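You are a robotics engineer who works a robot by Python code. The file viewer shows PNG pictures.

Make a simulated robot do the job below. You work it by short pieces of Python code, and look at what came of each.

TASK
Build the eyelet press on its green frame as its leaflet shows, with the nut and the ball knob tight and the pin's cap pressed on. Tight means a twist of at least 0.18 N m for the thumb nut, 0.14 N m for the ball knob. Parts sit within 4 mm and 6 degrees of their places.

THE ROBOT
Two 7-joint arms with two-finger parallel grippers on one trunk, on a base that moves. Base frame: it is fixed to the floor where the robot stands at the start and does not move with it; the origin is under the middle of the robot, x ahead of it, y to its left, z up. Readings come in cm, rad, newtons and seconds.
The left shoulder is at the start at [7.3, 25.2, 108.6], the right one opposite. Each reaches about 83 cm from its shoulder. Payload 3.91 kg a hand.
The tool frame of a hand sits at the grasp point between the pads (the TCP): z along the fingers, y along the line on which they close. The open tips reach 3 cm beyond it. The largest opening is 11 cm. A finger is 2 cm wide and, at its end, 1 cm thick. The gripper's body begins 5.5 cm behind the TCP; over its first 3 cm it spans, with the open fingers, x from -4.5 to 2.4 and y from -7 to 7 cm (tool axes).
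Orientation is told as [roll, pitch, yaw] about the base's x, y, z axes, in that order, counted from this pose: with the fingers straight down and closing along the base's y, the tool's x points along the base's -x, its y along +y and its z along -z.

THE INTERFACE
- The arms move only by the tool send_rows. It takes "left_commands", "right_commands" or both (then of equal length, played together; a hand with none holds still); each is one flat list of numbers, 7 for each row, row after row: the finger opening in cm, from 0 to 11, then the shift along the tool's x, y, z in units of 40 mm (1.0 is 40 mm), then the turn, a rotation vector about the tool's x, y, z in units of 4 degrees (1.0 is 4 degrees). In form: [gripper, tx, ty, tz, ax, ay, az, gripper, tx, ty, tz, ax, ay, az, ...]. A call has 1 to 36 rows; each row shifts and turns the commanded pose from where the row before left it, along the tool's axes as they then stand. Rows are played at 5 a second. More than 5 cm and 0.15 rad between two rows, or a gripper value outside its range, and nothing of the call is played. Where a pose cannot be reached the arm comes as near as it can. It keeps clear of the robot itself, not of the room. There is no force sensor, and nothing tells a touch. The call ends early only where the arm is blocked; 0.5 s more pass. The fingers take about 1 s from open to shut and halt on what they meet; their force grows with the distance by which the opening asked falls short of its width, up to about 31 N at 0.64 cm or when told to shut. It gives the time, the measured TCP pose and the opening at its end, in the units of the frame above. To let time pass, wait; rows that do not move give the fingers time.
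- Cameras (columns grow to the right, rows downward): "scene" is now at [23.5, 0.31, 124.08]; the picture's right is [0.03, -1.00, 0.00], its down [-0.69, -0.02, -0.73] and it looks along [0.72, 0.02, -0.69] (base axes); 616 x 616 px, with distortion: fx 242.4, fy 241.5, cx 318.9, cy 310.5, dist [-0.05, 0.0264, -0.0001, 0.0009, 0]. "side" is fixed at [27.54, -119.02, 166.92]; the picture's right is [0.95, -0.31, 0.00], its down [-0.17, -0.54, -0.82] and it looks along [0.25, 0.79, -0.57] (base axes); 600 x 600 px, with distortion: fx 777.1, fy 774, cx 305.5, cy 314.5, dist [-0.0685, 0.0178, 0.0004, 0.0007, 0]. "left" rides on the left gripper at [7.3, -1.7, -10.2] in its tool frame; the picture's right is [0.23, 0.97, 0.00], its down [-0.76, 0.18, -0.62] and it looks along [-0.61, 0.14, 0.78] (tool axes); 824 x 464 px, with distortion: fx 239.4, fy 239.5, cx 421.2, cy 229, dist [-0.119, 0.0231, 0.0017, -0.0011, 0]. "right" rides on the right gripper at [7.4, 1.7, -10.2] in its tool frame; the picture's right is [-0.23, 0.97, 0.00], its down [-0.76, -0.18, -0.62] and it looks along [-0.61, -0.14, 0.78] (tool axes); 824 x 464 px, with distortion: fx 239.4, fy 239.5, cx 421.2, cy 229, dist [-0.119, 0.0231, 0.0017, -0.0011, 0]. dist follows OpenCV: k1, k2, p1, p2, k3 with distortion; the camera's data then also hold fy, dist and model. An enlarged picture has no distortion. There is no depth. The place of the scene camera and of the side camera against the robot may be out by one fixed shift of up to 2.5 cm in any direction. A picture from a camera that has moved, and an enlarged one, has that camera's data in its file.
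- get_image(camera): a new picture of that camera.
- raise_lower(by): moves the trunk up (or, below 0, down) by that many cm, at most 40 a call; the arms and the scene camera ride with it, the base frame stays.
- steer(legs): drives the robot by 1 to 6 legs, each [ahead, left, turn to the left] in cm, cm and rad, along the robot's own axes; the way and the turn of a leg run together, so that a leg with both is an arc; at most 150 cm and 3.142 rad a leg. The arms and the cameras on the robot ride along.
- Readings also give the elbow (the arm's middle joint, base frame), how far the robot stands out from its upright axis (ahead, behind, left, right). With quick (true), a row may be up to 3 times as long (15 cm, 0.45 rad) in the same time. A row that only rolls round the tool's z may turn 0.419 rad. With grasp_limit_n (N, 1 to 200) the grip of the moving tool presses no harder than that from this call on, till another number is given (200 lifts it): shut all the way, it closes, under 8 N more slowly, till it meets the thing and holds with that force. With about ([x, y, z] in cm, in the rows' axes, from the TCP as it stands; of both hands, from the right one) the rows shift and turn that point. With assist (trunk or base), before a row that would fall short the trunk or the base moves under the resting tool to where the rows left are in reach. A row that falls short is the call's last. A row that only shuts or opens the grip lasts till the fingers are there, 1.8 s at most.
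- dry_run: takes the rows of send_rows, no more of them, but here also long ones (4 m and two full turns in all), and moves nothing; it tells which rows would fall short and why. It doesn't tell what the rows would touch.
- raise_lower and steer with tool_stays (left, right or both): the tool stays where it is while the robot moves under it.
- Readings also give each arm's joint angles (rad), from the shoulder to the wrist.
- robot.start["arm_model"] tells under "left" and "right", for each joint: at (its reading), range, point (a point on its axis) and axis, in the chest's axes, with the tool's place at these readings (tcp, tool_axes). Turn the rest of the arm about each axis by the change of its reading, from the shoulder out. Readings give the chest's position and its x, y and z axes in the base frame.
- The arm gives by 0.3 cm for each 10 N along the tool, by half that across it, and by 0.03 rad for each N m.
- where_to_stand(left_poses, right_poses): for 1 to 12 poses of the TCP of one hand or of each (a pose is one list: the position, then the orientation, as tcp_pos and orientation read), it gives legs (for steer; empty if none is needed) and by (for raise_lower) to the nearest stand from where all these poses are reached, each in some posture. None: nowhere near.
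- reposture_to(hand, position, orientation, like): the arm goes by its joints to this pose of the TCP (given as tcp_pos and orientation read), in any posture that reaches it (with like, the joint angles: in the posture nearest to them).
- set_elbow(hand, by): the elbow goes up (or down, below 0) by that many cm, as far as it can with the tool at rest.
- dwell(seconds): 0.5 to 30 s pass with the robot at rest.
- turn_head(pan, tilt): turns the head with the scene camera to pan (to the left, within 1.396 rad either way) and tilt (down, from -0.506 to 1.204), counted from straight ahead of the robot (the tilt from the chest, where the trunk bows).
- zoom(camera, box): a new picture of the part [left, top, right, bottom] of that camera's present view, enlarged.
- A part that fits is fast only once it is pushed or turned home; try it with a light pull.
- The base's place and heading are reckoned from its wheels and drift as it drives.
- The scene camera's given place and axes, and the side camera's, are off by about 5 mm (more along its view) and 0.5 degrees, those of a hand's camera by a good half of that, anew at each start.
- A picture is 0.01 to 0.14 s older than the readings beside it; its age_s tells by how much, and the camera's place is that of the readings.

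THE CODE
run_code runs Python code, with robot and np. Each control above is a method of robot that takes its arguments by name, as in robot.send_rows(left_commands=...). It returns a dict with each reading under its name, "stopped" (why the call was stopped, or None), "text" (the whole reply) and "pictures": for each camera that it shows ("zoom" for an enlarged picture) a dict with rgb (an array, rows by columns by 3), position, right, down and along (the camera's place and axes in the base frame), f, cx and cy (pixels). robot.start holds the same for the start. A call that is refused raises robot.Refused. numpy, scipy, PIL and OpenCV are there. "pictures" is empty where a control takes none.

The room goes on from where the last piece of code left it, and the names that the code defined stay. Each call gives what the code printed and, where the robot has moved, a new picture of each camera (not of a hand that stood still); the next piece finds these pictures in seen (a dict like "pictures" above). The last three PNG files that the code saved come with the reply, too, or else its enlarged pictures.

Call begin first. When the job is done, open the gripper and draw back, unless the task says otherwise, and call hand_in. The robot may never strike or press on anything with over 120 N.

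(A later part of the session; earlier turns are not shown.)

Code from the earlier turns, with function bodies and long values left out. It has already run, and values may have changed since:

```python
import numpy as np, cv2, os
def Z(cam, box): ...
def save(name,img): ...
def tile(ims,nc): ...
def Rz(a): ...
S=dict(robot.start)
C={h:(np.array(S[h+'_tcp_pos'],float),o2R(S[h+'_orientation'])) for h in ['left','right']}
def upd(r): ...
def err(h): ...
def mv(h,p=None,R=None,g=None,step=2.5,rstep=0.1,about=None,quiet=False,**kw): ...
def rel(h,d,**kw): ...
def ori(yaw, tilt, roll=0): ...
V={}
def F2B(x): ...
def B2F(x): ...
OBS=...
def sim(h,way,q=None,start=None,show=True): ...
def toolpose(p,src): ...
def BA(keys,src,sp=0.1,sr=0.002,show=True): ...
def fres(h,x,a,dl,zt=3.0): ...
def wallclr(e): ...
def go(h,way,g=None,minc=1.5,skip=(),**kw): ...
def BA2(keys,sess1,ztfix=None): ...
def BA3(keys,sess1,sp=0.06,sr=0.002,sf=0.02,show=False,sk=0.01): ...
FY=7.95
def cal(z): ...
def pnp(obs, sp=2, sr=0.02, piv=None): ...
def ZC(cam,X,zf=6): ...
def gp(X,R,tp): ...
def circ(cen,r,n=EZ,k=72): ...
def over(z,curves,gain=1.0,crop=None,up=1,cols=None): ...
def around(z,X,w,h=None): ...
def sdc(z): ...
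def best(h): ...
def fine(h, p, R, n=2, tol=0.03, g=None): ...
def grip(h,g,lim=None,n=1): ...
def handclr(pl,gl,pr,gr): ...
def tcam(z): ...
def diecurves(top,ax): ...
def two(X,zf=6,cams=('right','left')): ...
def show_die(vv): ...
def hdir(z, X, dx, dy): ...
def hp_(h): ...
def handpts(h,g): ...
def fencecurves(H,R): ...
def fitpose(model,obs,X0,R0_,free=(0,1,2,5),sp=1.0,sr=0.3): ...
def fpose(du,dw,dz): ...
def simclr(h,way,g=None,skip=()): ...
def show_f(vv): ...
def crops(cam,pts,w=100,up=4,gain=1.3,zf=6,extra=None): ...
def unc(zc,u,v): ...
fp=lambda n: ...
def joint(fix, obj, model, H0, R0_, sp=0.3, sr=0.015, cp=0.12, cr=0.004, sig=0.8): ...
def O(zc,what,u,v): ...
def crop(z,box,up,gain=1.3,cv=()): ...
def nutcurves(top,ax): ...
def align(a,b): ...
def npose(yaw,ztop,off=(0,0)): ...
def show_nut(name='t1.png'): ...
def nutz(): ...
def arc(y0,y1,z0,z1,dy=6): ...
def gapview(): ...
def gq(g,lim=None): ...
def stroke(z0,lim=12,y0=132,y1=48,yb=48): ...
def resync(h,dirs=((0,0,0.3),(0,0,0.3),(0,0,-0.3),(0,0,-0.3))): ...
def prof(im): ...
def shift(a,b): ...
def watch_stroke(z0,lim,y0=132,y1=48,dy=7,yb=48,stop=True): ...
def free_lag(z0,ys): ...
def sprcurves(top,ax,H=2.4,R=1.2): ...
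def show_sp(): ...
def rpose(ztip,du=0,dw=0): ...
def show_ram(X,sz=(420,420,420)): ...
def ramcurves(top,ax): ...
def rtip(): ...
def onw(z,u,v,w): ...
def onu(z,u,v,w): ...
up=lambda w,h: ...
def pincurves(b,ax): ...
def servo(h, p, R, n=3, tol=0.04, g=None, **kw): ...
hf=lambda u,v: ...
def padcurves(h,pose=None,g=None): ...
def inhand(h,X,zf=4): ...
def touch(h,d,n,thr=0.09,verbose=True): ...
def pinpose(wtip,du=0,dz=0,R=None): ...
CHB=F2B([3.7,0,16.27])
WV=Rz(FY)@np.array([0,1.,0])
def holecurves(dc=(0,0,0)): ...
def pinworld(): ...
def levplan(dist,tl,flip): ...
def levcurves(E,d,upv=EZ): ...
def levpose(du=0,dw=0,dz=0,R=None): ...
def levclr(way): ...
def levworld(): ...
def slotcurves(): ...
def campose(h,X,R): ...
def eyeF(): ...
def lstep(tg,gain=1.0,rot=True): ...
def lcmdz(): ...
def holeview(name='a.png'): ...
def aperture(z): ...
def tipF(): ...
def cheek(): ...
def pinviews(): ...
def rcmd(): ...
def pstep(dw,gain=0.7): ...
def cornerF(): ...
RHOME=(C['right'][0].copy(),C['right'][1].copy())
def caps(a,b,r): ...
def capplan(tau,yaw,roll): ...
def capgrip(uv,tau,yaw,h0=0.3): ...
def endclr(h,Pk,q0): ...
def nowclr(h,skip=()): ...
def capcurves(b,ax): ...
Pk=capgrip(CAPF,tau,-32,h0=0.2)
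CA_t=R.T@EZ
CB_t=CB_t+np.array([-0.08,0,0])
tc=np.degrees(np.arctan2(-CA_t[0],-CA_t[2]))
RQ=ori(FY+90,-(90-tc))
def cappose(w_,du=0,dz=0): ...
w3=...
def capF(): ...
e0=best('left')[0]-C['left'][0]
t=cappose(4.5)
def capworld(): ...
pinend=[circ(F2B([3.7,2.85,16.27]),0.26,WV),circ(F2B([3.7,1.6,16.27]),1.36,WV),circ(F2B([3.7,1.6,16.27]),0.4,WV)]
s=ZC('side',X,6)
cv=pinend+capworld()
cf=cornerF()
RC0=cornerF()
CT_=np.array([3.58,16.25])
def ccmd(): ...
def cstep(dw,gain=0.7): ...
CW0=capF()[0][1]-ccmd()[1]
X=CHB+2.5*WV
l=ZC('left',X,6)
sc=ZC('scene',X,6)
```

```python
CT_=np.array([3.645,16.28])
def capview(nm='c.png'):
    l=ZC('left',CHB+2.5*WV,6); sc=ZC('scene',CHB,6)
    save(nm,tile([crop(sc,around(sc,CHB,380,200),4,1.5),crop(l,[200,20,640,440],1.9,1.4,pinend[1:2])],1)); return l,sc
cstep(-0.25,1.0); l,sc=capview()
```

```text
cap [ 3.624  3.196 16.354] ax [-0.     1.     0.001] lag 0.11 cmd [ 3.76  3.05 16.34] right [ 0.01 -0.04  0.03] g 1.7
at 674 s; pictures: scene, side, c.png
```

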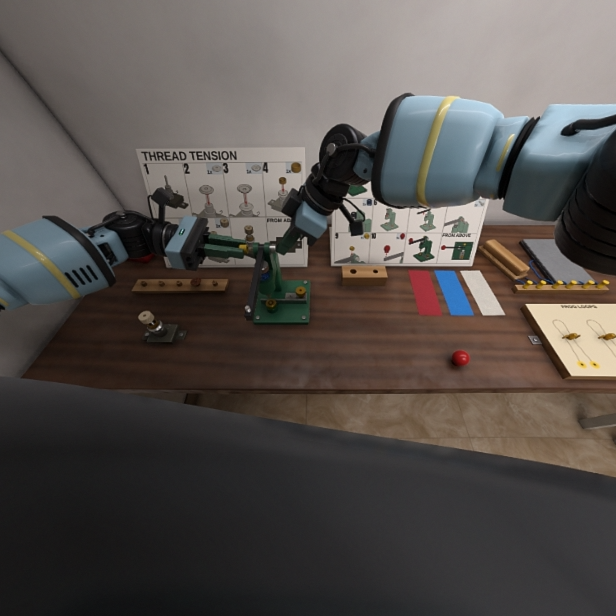

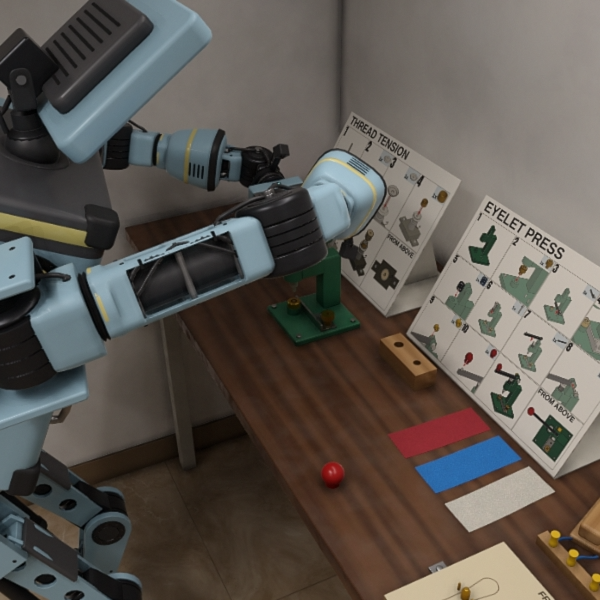

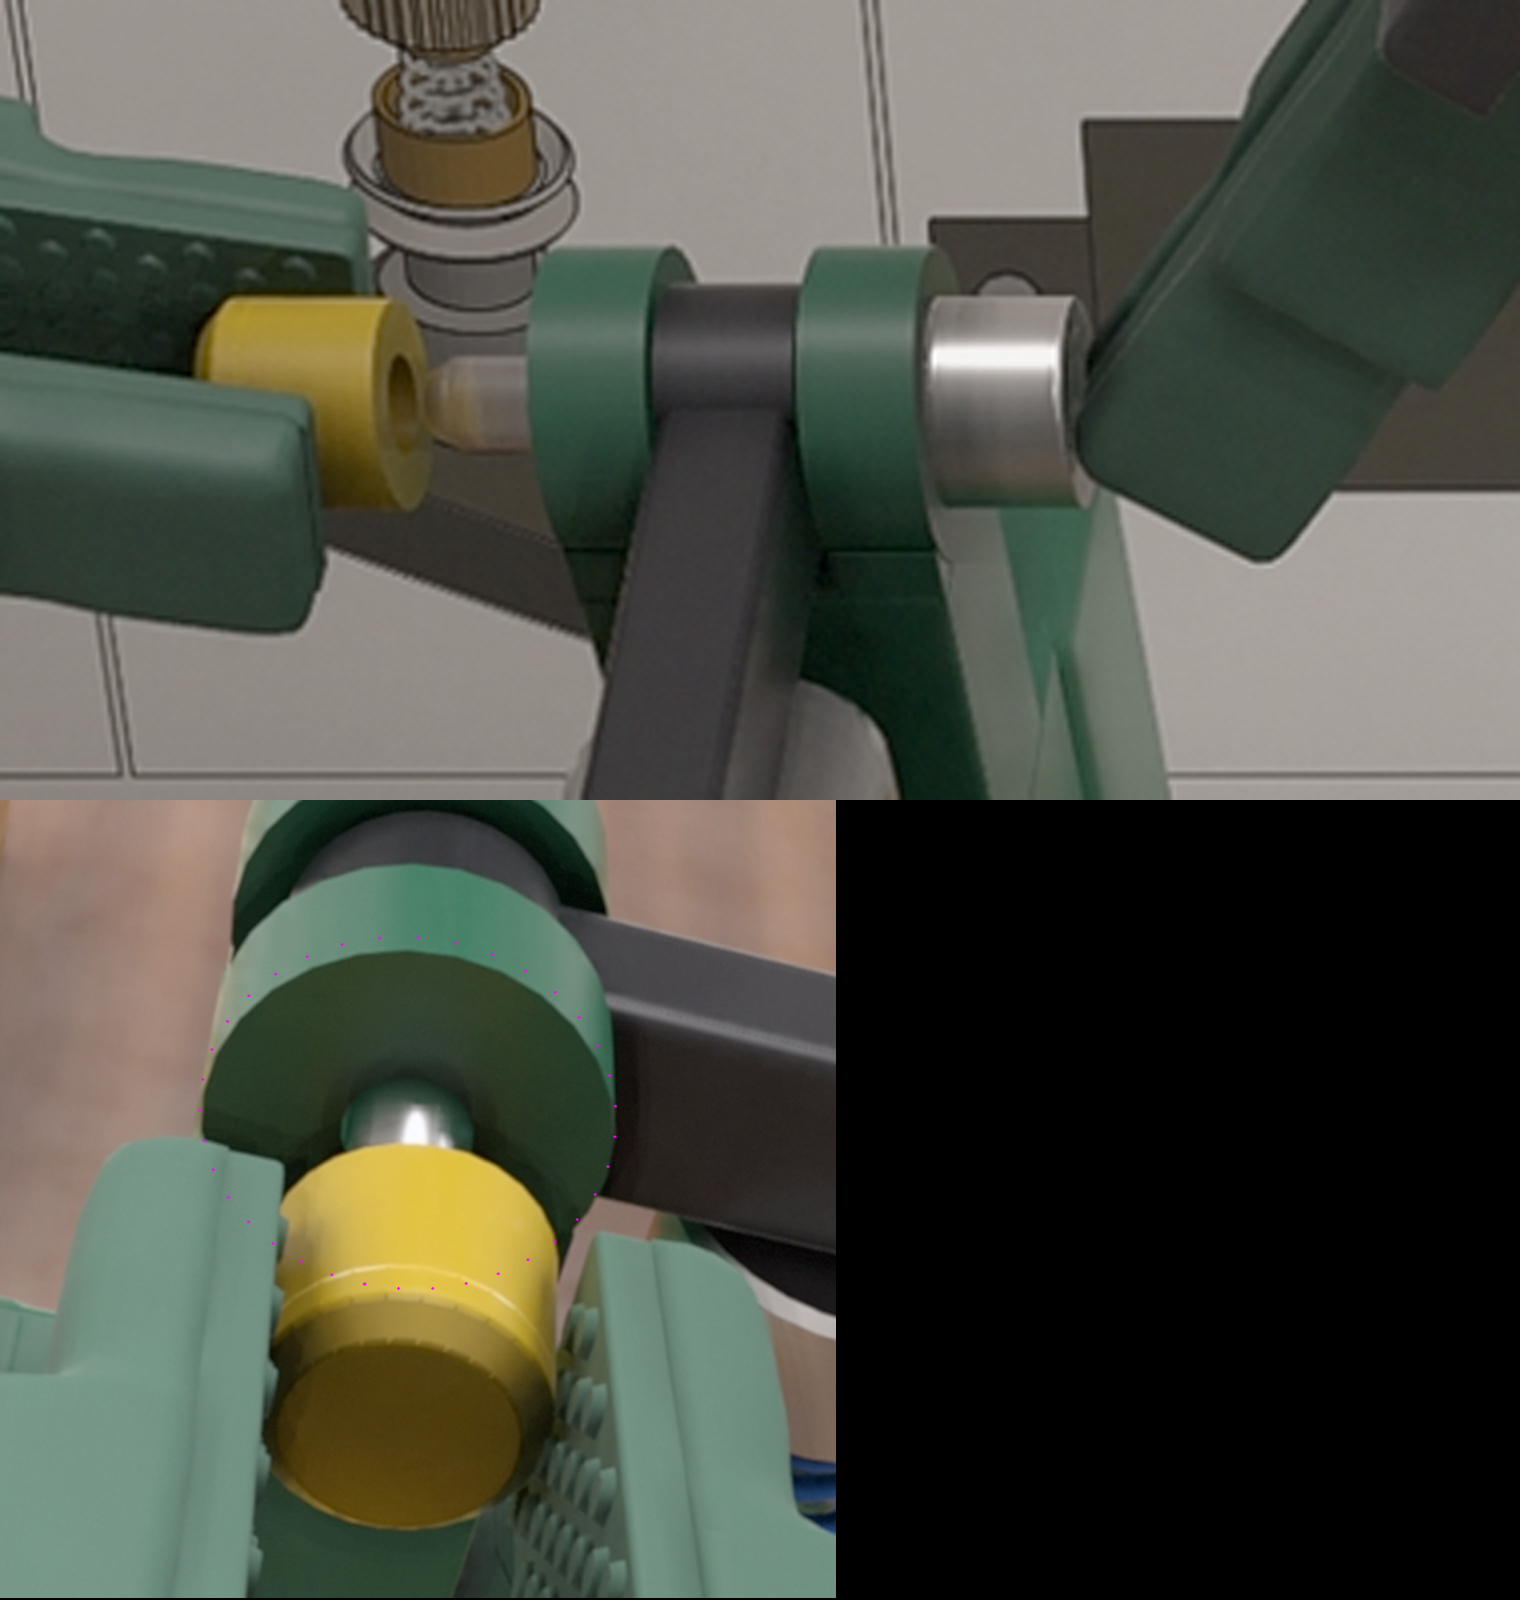

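```python
CT_=np.array([3.68,16.29])
cstep(-0.2,0.8)
for i in range(3):
    lag,t=cstep(-0.2,0.4)
    if lag>0.35: break
l,sc=capview()
```

```text
cap [ 3.592  2.91  16.301] ax [0.    1.    0.001] lag 0.02 cmd [ 3.8   2.85 16.29] right [ 0.01 -0.05  0.02] g 1.7
cap [ 3.646  2.657 16.297] ax [0. 1. 0.] lag -0.03 cmd [ 3.84  2.65 16.28] right [ 0.01 -0.04  0.03] g 1.7
cap [ 3.681  2.553 16.317] ax [-0.001  1.     0.001] lag 0.06 cmd [ 3.85  2.45 16.28] right [ 0.01 -0.04  0.03] g 1.7
cap [ 3.705  2.288 16.258] ax [0.002 1.    0.001] lag -0.0 cmd [ 3.85  2.25 16.27] right [ 0.02 -0.08  0.04] g 1.7
at 676 s; pictures: scene, left, side, c.png
```

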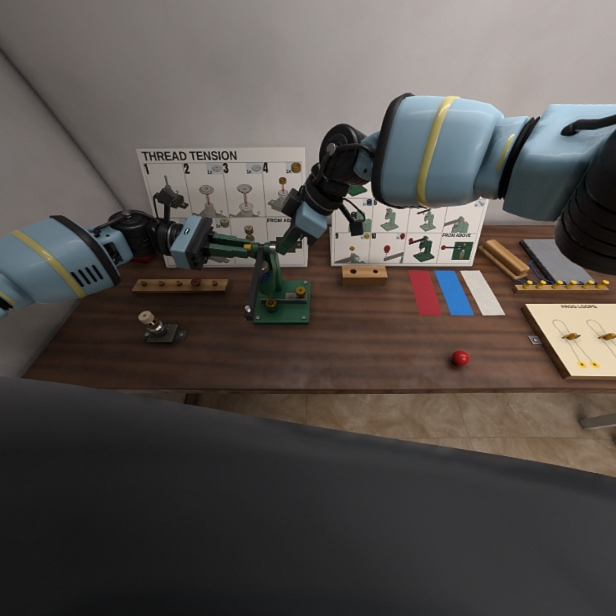

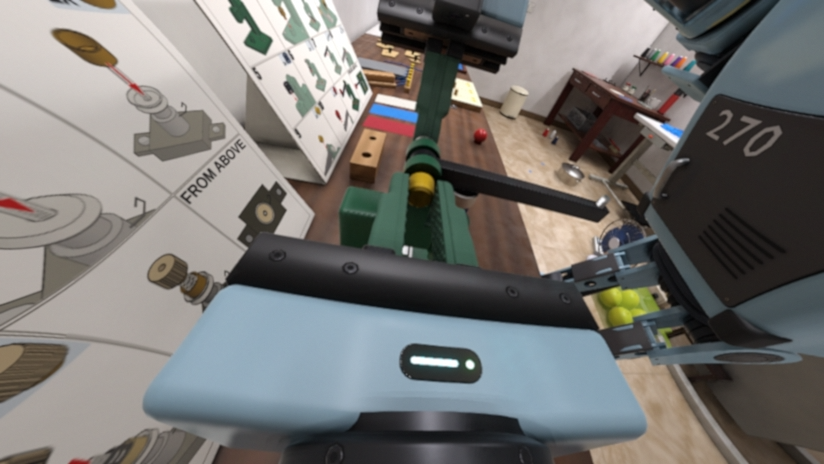

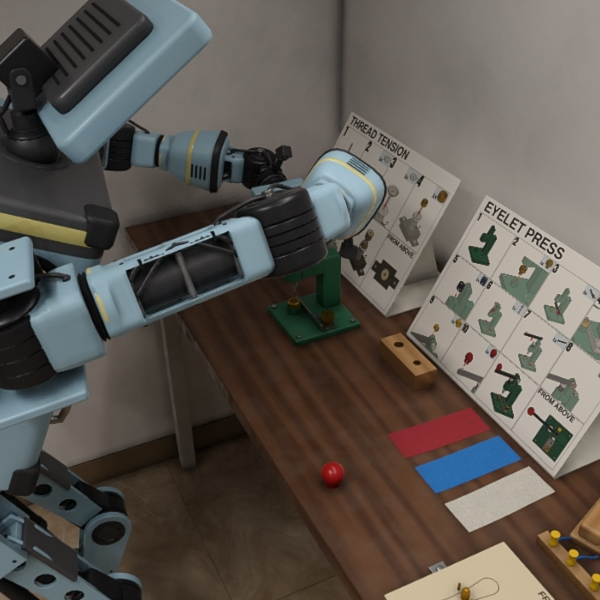

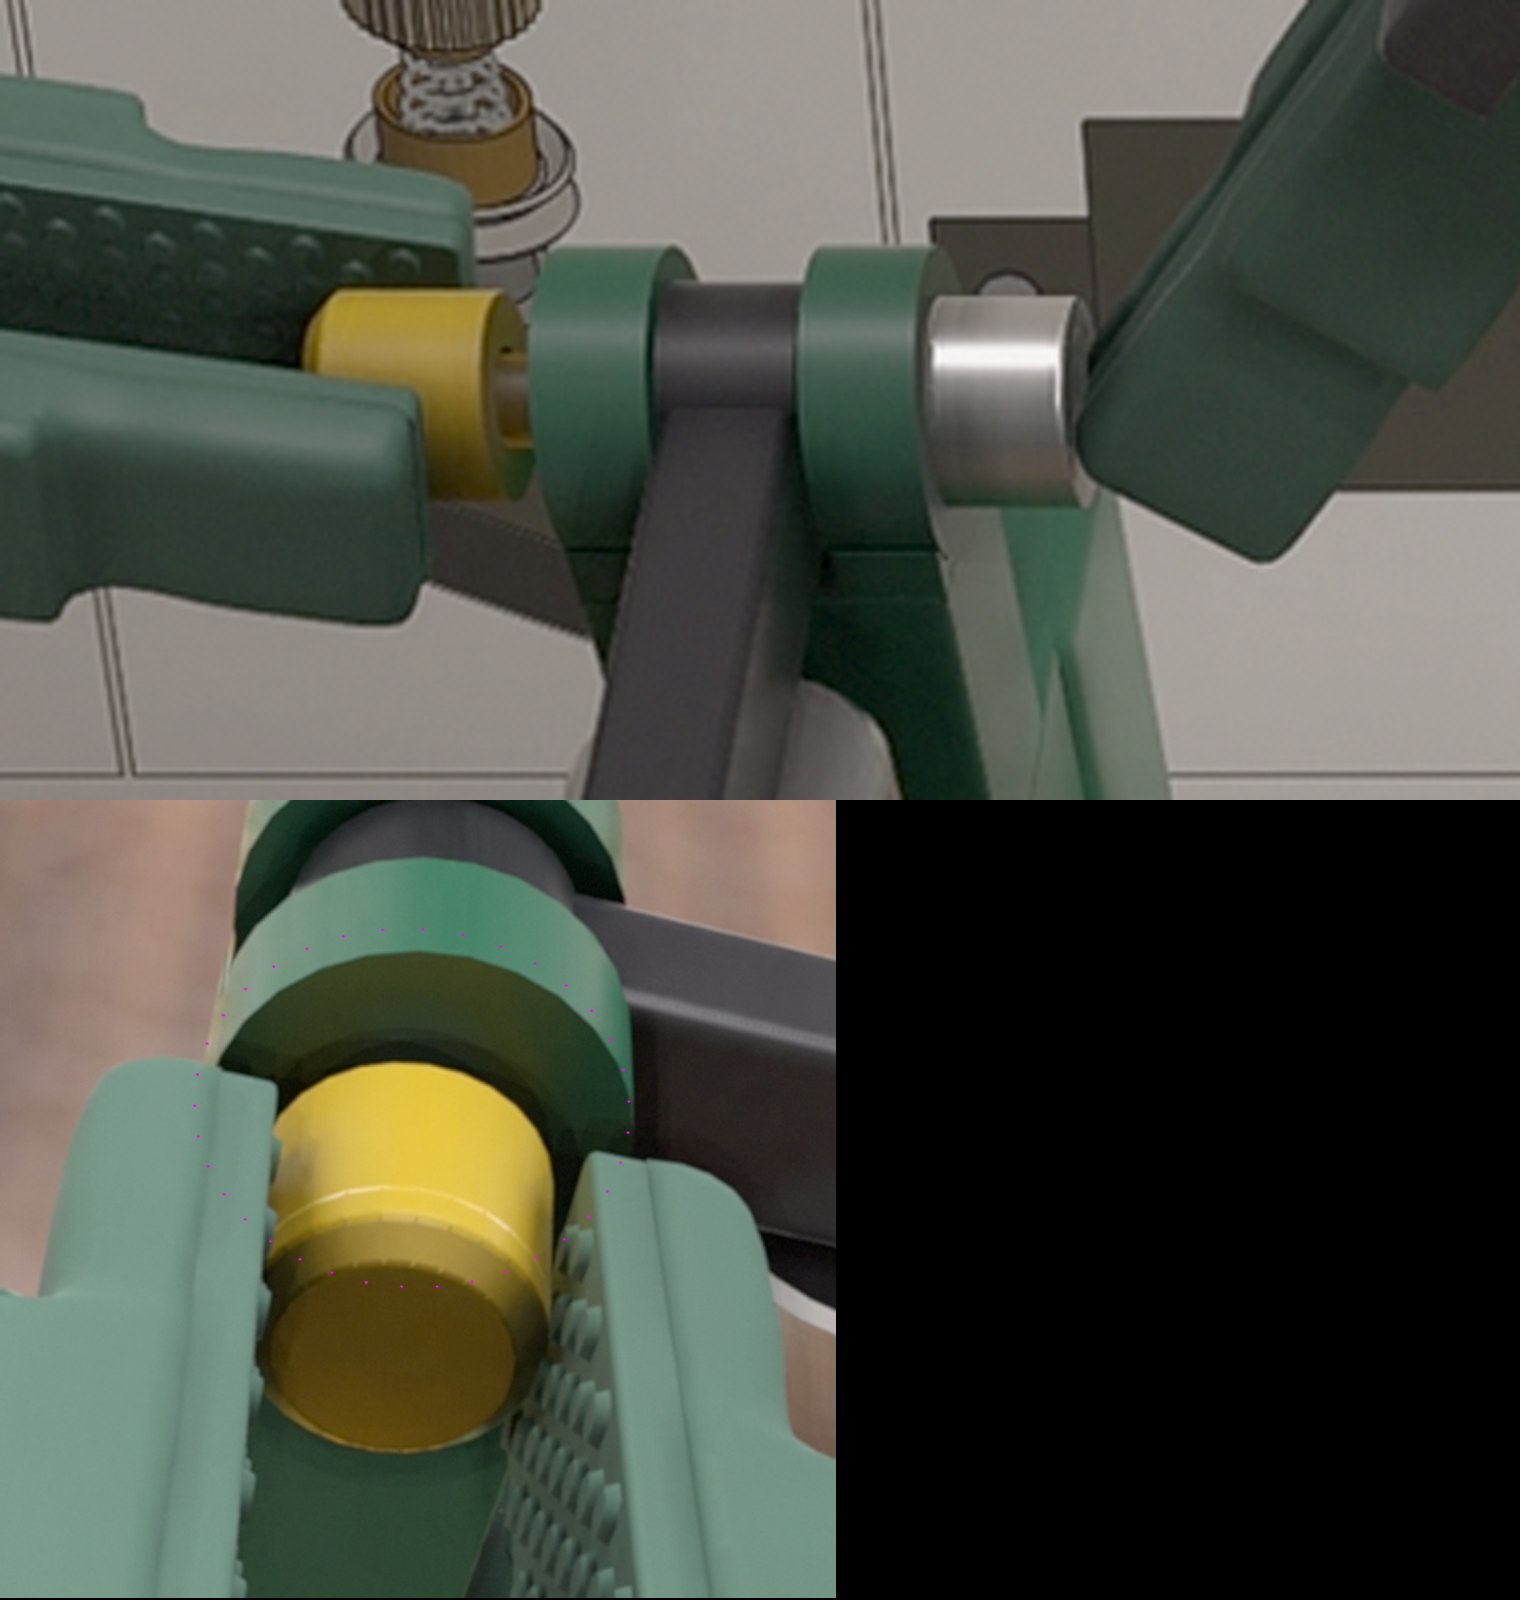

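```python
rel('right',0.25*WV,quiet=True); print(cornerF()-RC0)
rel('left',Rz(FY)@np.array([-0.04,0,-0.04]),quiet=True)
for i in range(7):
    lag,t=cstep(-0.2,0.0)
    if lag>0.55: break
l,sc=capview()
```

```text
[ 0.065 -0.032  0.084]
cap [ 3.593  2.164 16.265] ax [-0.001  1.    -0.001] lag 0.07 cmd [ 3.81  2.05 16.23] right [ 0.09 -0.05  0.16] g 1.7
cap [ 3.733  1.896 16.206] ax [ 0.001  1.    -0.001] lag 0.01 cmd [ 3.81  1.85 16.23] right [ 0.08 -0.06  0.16] g 1.7
cap [ 3.669  1.768 16.33 ] ax [ 0.001  1.    -0.   ] lag 0.08 cmd [ 3.81  1.65 16.23] right [ 0.09 -0.05  0.16] g 1.7
cap [ 3.665  1.73  16.33 ] ax [-0.  1.  0.] lag 0.24 cmd [ 3.81  1.45 16.23] right [ 0.09 -0.05  0.16] g 1.7
cap [ 3.678  1.786 16.24 ] ax [-0.002  1.     0.   ] lag 0.5 cmd [ 3.81  1.25 16.23] right [ 0.05 -0.02  0.17] g 1.7
cap [ 3.706  1.762 16.221] ax [-0.004  1.     0.001] lag 0.67 cmd [ 3.81  1.05 16.23] right [ 0.08 -0.06  0.15] g 1.7
at 681 s; pictures: scene, left, side, c.png
```

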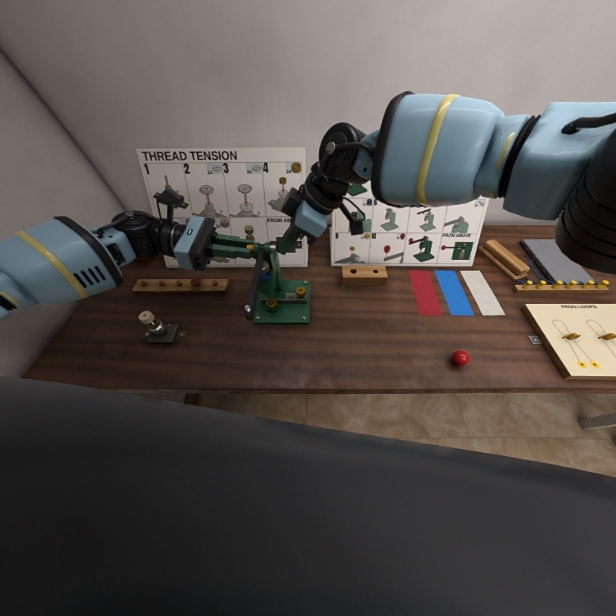

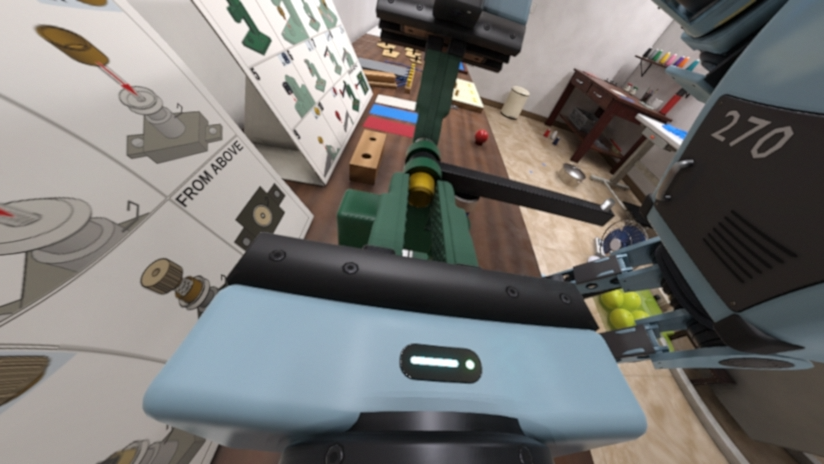

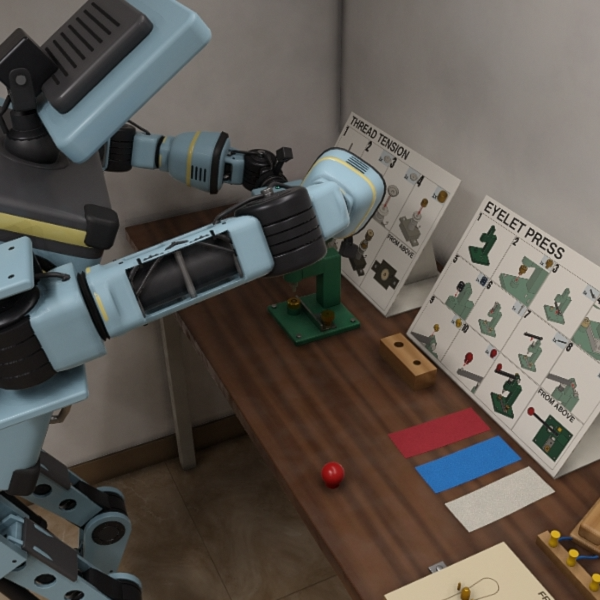

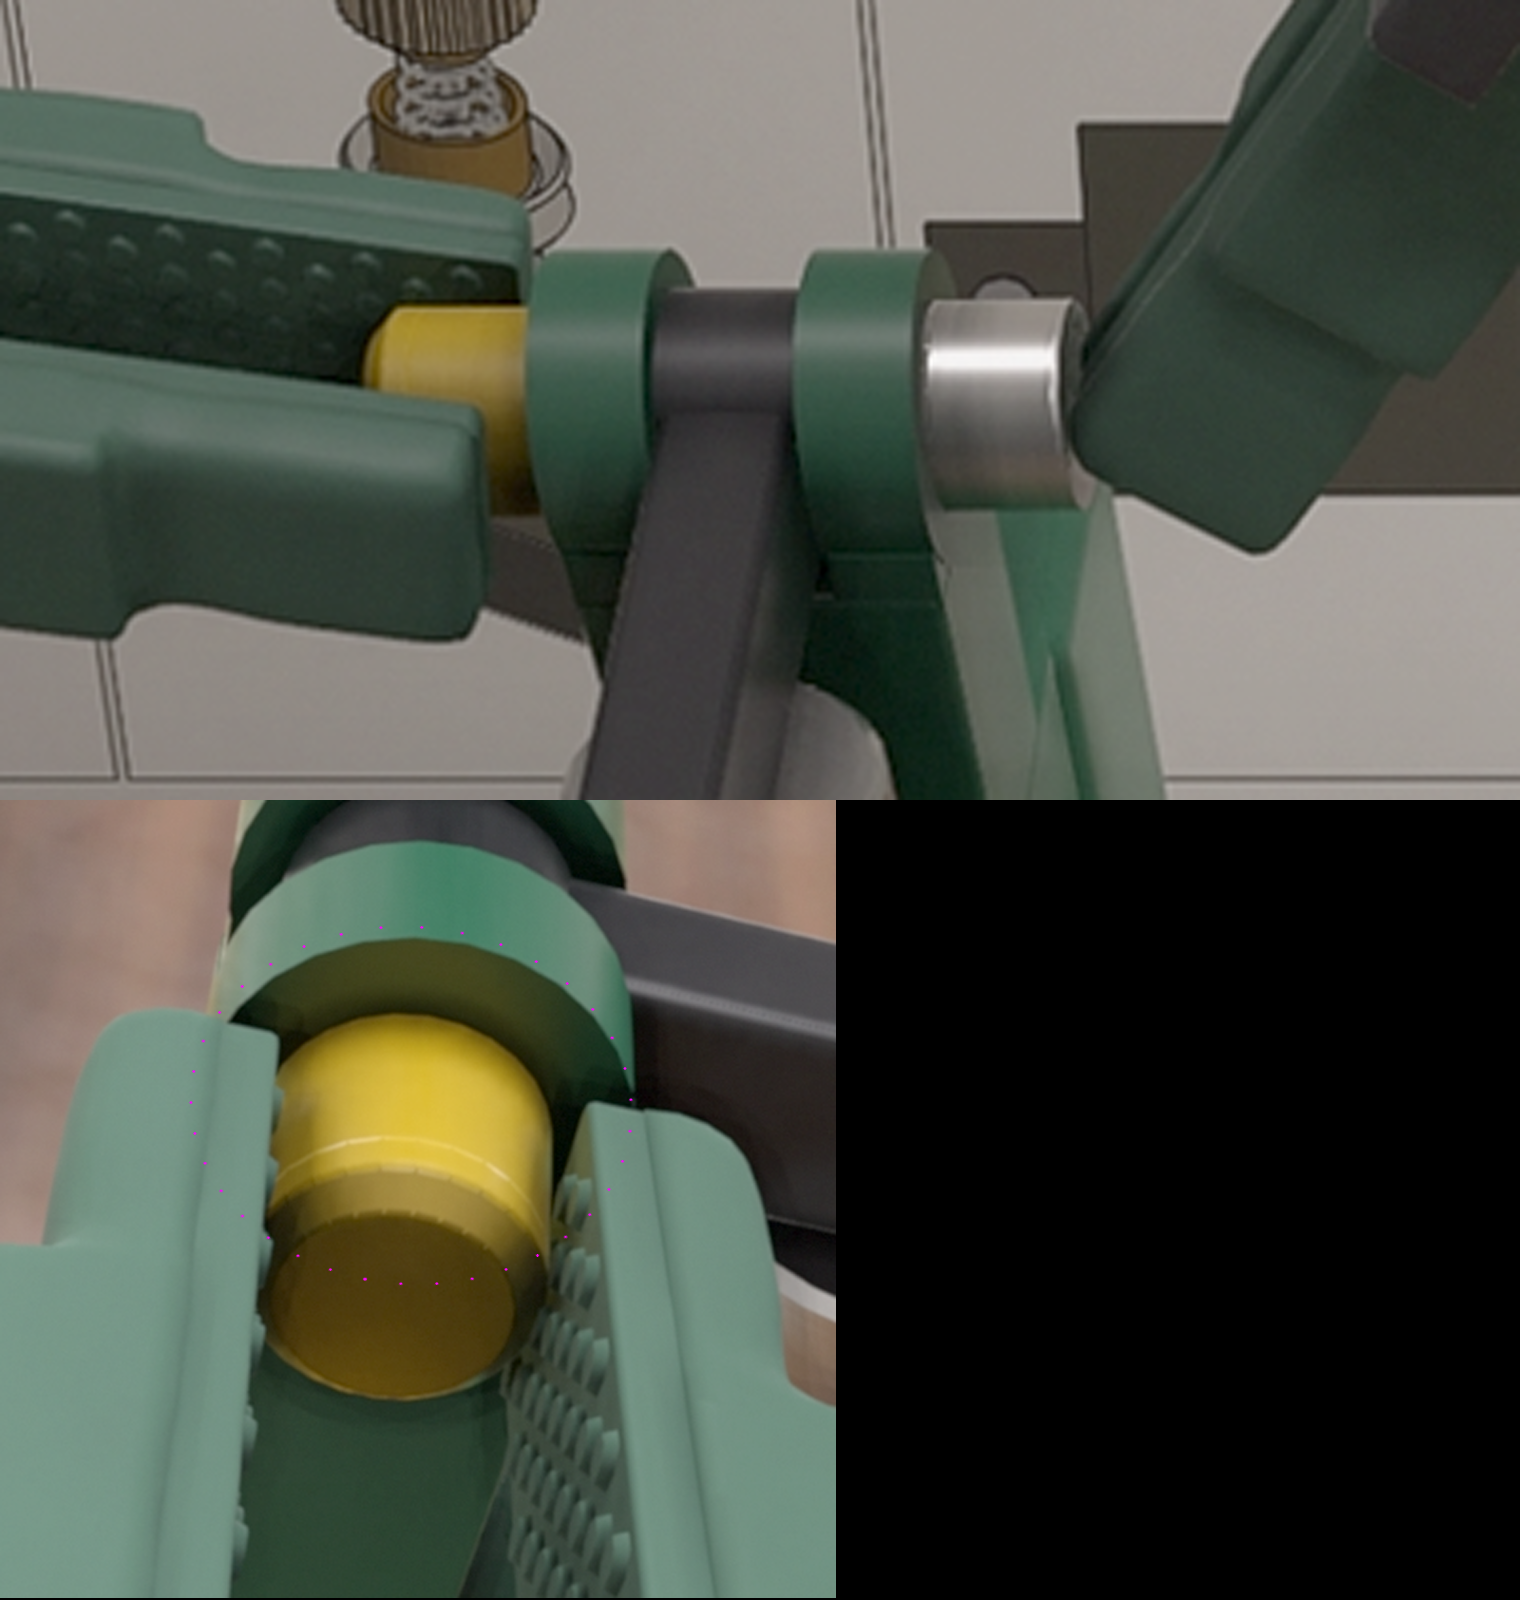

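```python
rel('right',0.3*WV,quiet=True); print(cornerF()-RC0, err('right'))
cstep(-0.2,0.0); cstep(-0.2,0.0); upd(robot.dwell(seconds=1.0)); print(capF())
l1=ZC('left',CHB+2.5*WV,6); sc1=ZC('scene',CHB,6)
# ease off
cstep(0.5,0.0); rel('right',-0.5*WV,quiet=True); cstep(0.5,0.0); rel('right',-1.2*WV,quiet=True)
l2=ZC('left',CHB+2.5*WV,6); sc2=ZC('scene',CHB,6)
cstep(0.15,0.0); cstep(0.15,0.0)
l3=ZC('left',CHB+2.5*WV,6); sc3=ZC('scene',CHB,6)
save('c.png',tile([crop(x,around(x,CHB,300,120),4,1.5) for x in (sc1,sc2,sc3)],1))
save('a.png',tile([crop(x,[250,40,590,400],1.6,1.4) for x in (l1,l2,l3)],3))
```

```text
[ 0.132 -0.037  0.098] (array([ 0.075, -0.808, -0.249]), array([-0.941,  0.016, -0.344]))
cap [ 3.686  1.754 16.214] ax [-0.002  1.     0.002] lag 0.86 cmd [ 3.81  0.85 16.23] right [ 0.16 -0.06  0.09] g 1.7
cap [ 3.69   1.75  16.191] ax [-0.003  1.     0.002] lag 1.06 cmd [ 3.81  0.65 16.23] right [ 0.16 -0.06  0.09] g 1.7
(array([ 3.705,  1.75 , 16.207]), array([-0.002,  1.   ,  0.004]))
cap [ 3.738  1.721 16.226] ax [0.003 1.    0.004] lag 0.53 cmd [ 3.81  1.15 16.23] right [ 0.16 -0.09  0.1 ] g 1.7
cap [ 3.772  1.785 16.26 ] ax [ 0.001  1.    -0.   ] lag 0.09 cmd [ 3.81  1.65 16.23] right [ 0.09 -0.04  0.25] g 1.7
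cap [ 3.764  1.781 16.256] ax [ 0.001  1.    -0.002] lag -0.06 cmd [ 3.81  1.8  16.23] right [-0.03 -1.19  0.04] g 1.7
cap [ 3.748  1.763 16.264] ax [ 0.     1.    -0.001] lag -0.23 cmd [ 3.81  1.95 16.23] right [-0.03 -1.2   0.03] g 1.7
at 686 s; pictures: scene, right, side, c.png, a.png
```

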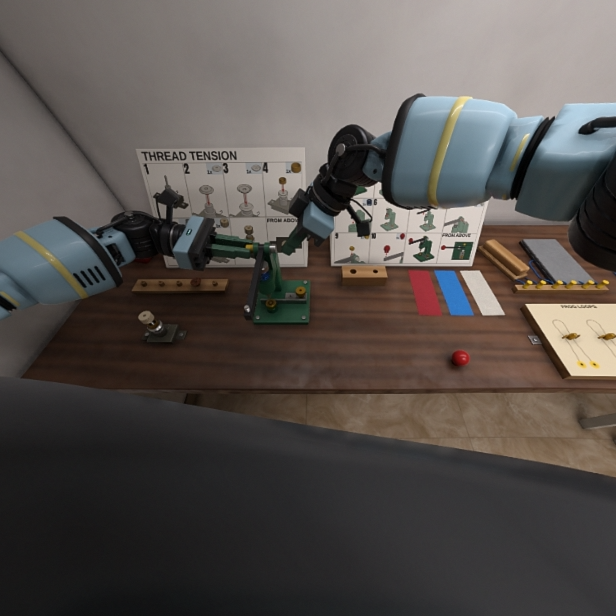

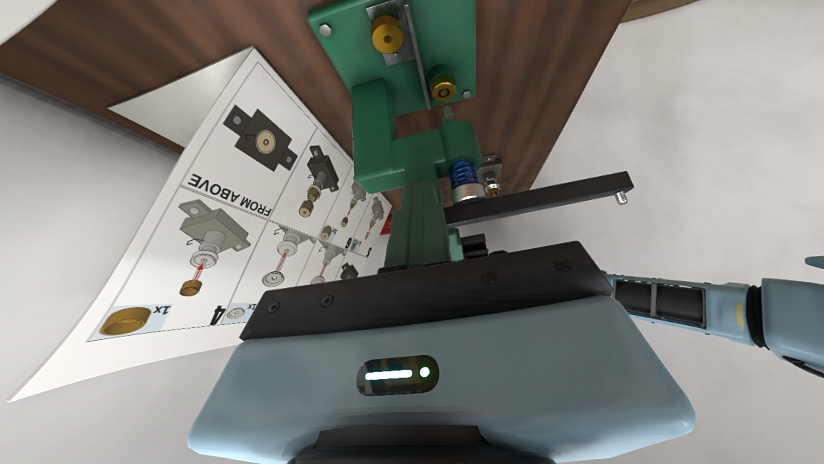

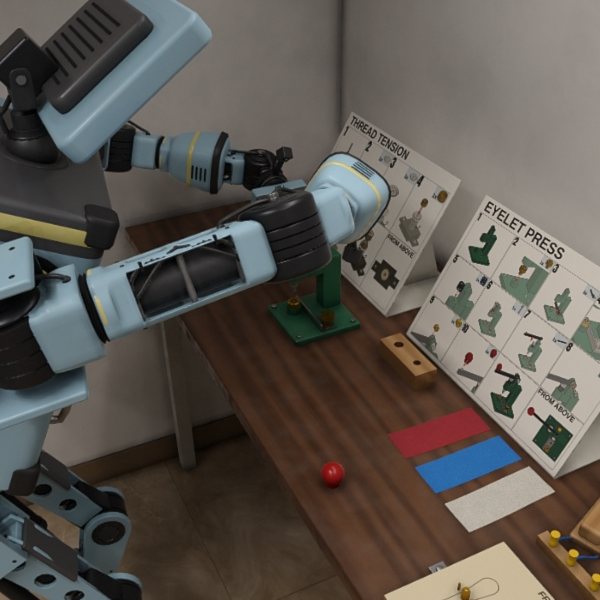

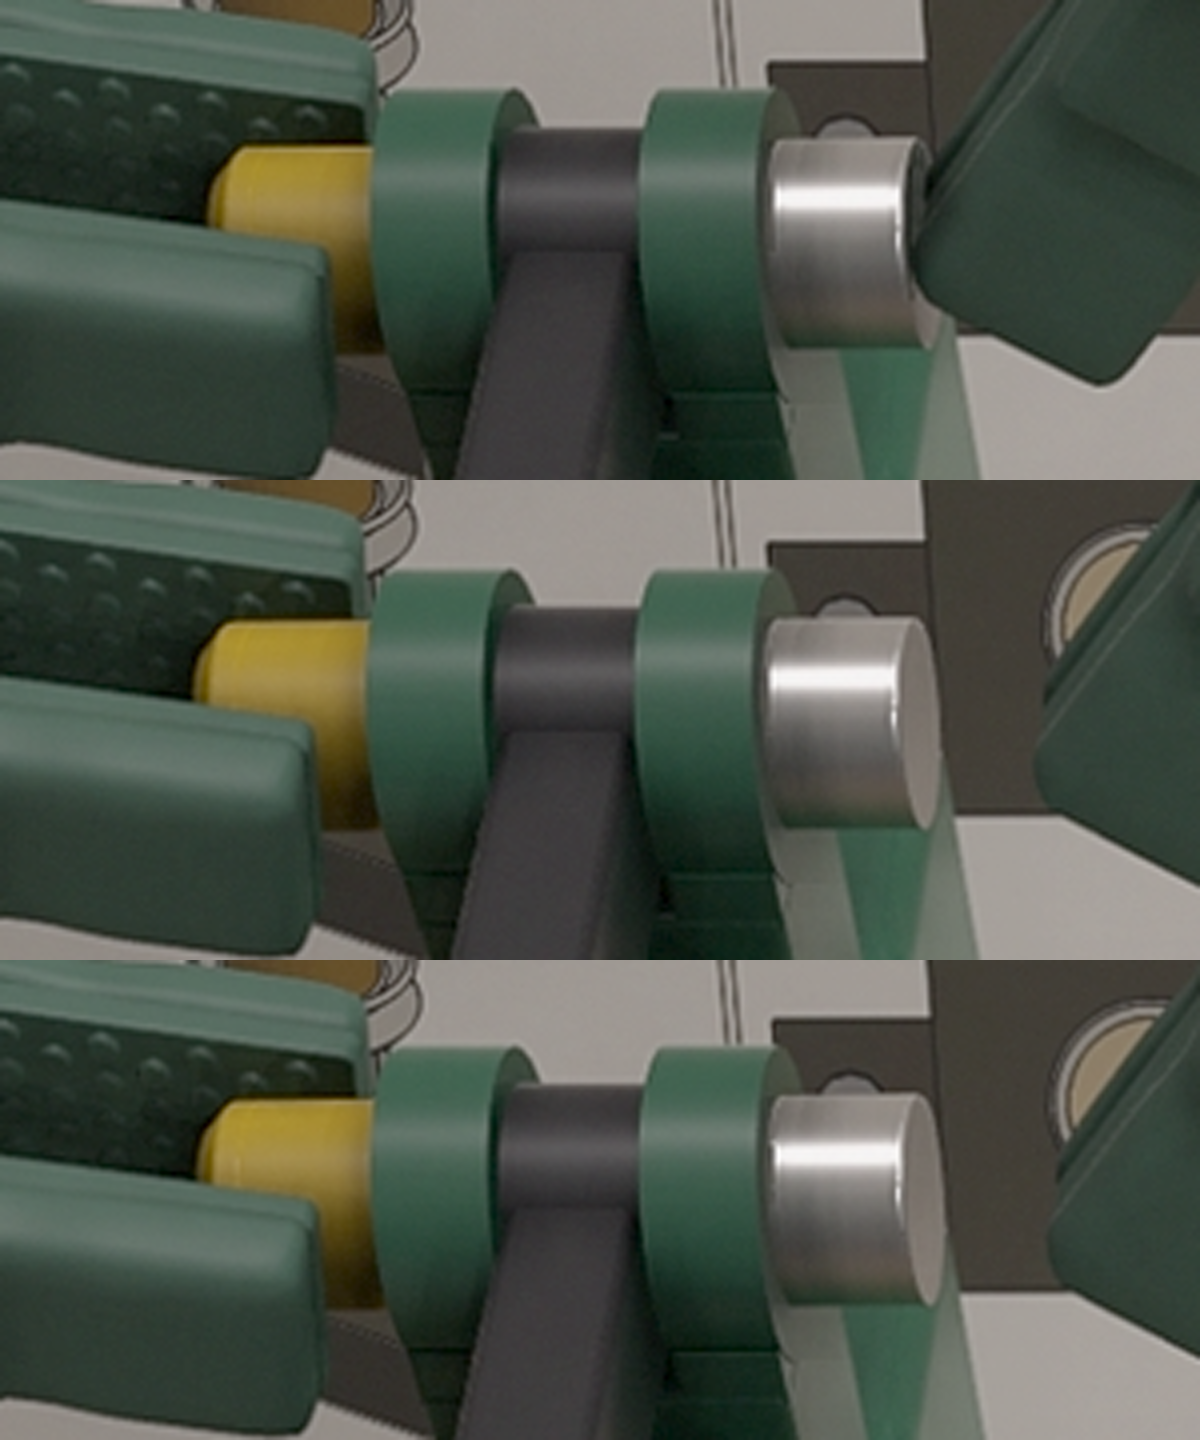

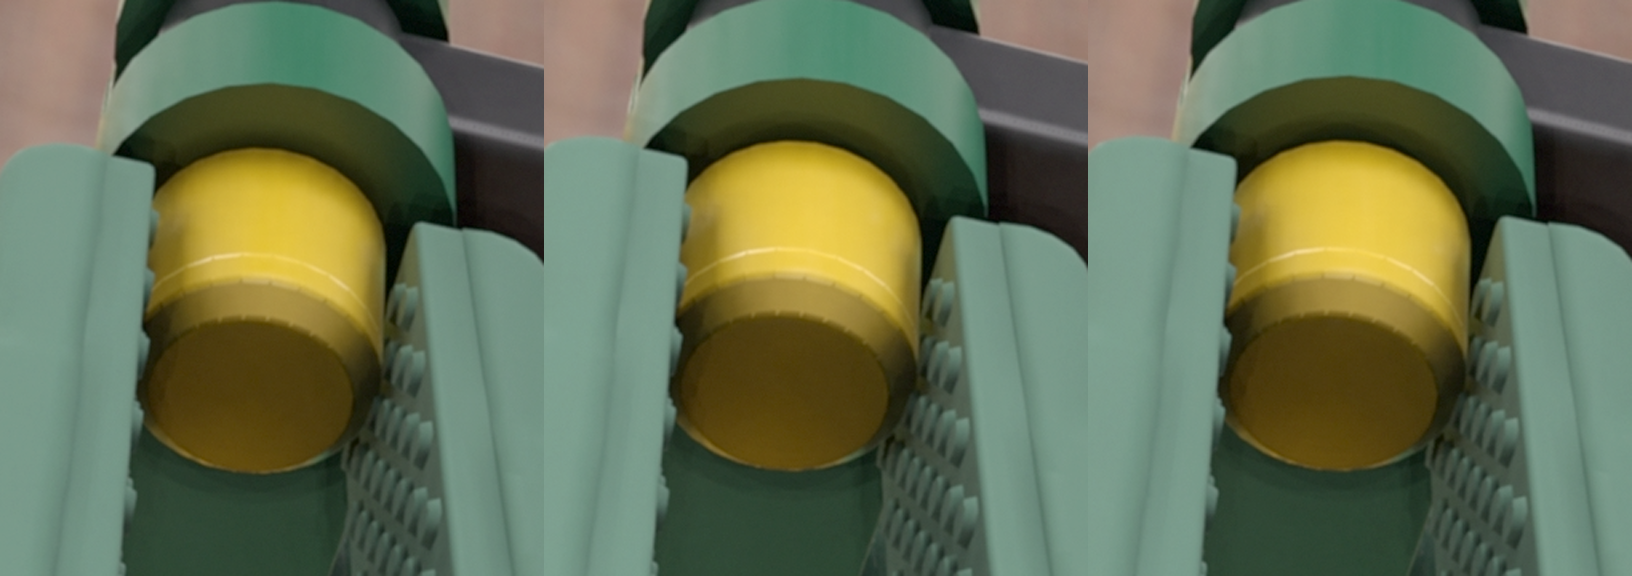

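```python
lag,t=cstep(0.12,0.0)
sc1=ZC('scene',CHB,6)
cstep(-0.35,0.0)
grip('left',3.2,n=2); rel('left',4*WV,step=1.0)
sc2=ZC('scene',CHB,6); l=ZC('left',CHB+2*WV,6)
save('c.png',tile([crop(x,around(x,CHB,300,120),4,1.5) for x in (sc1,sc2)],1)); save('a.png',over(l,[],1.4,up=1.5))
```

```text
cap [ 3.747  2.19  16.182] ax [-0.001  1.     0.001] lag 0.08 cmd [ 3.81  2.07 16.23] right [-0.01 -1.12  0.09] g 1.7
cap [ 3.683  1.949 16.246] ax [-0.     1.    -0.002] lag 0.19 cmd [ 3.81  1.72 16.23] right [-0.01 -1.12  0.09] g 1.7
grip left 3.2 err [-0.226  0.176  0.04 ] [-0.105 -0.171  0.369]
left tcp [64.11 12.63 98.1 ] err [-0.252 -0.056  0.1  ] rot [-0.105 -0.171  0.369] grip 3.2 q [1.414, 1.098, -1.194, 1.447, -0.344, 1.084, -1.681] elb [32.03, 38.12, 107.33]
at 690 s; pictures: scene, left, side, c.png, a.png
```

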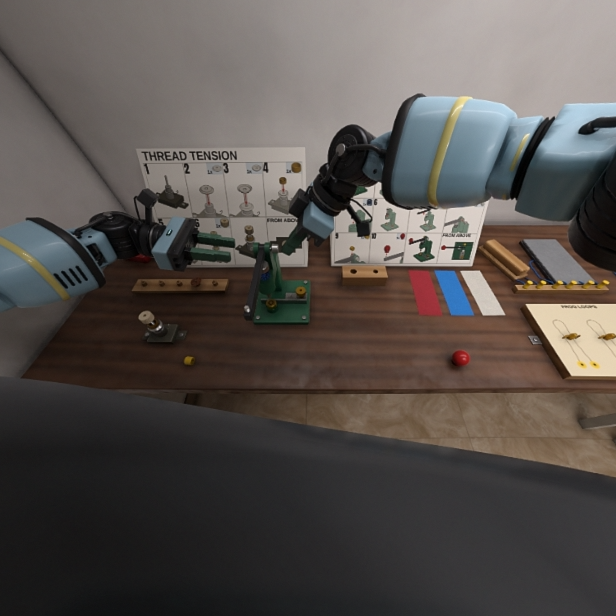

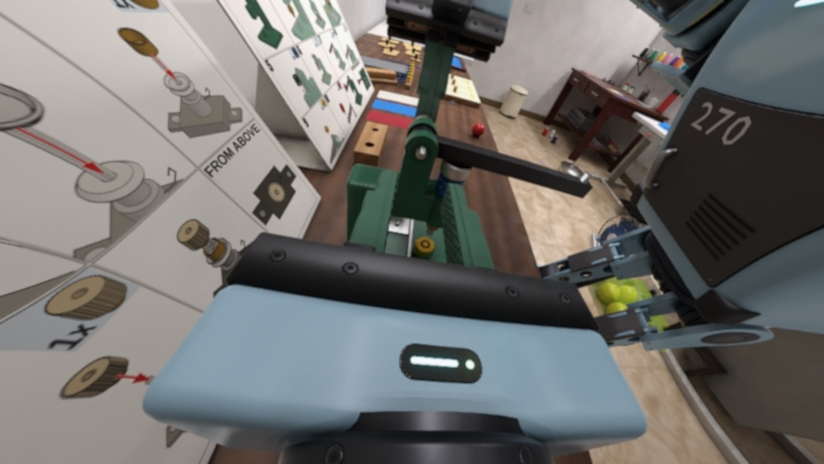

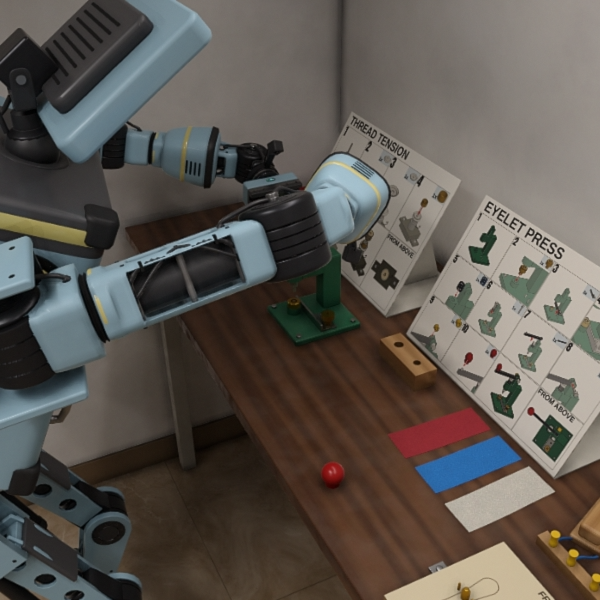

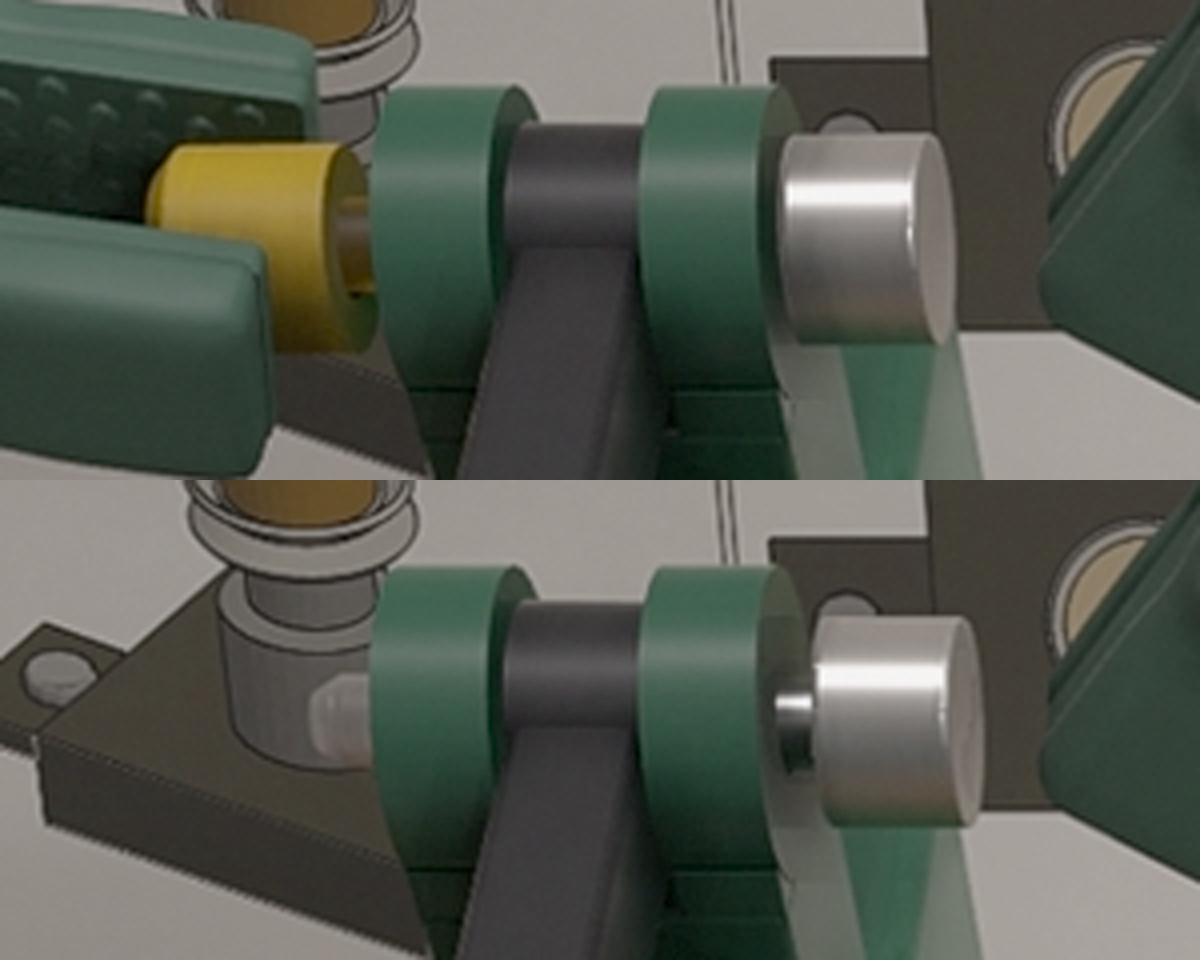

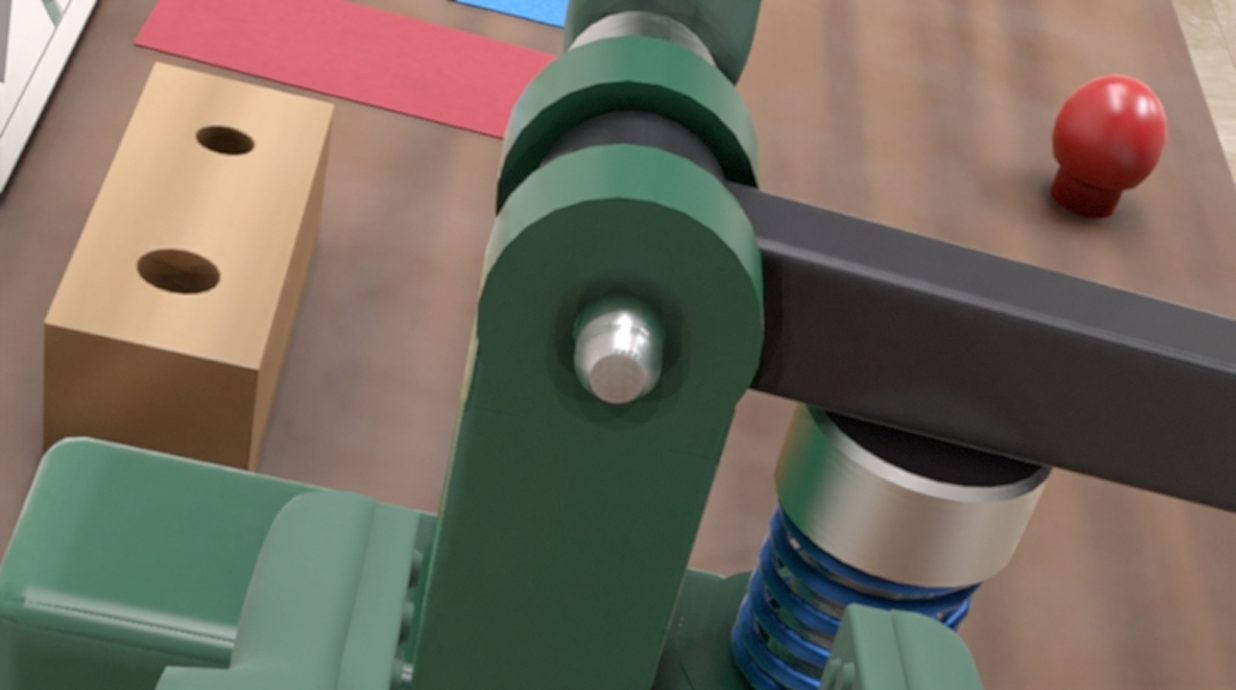

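```python
a=Z('scene',[140,320,240,420]); t1=S['time'] if 'time' in S else None
upd(robot.dwell(seconds=0.5))
b=Z('scene',[140,320,240,420])
save('a.png',tile([a['rgb'],b['rgb']],2))
```

```text
at 691 s; pictures: scene, side, a.png
```

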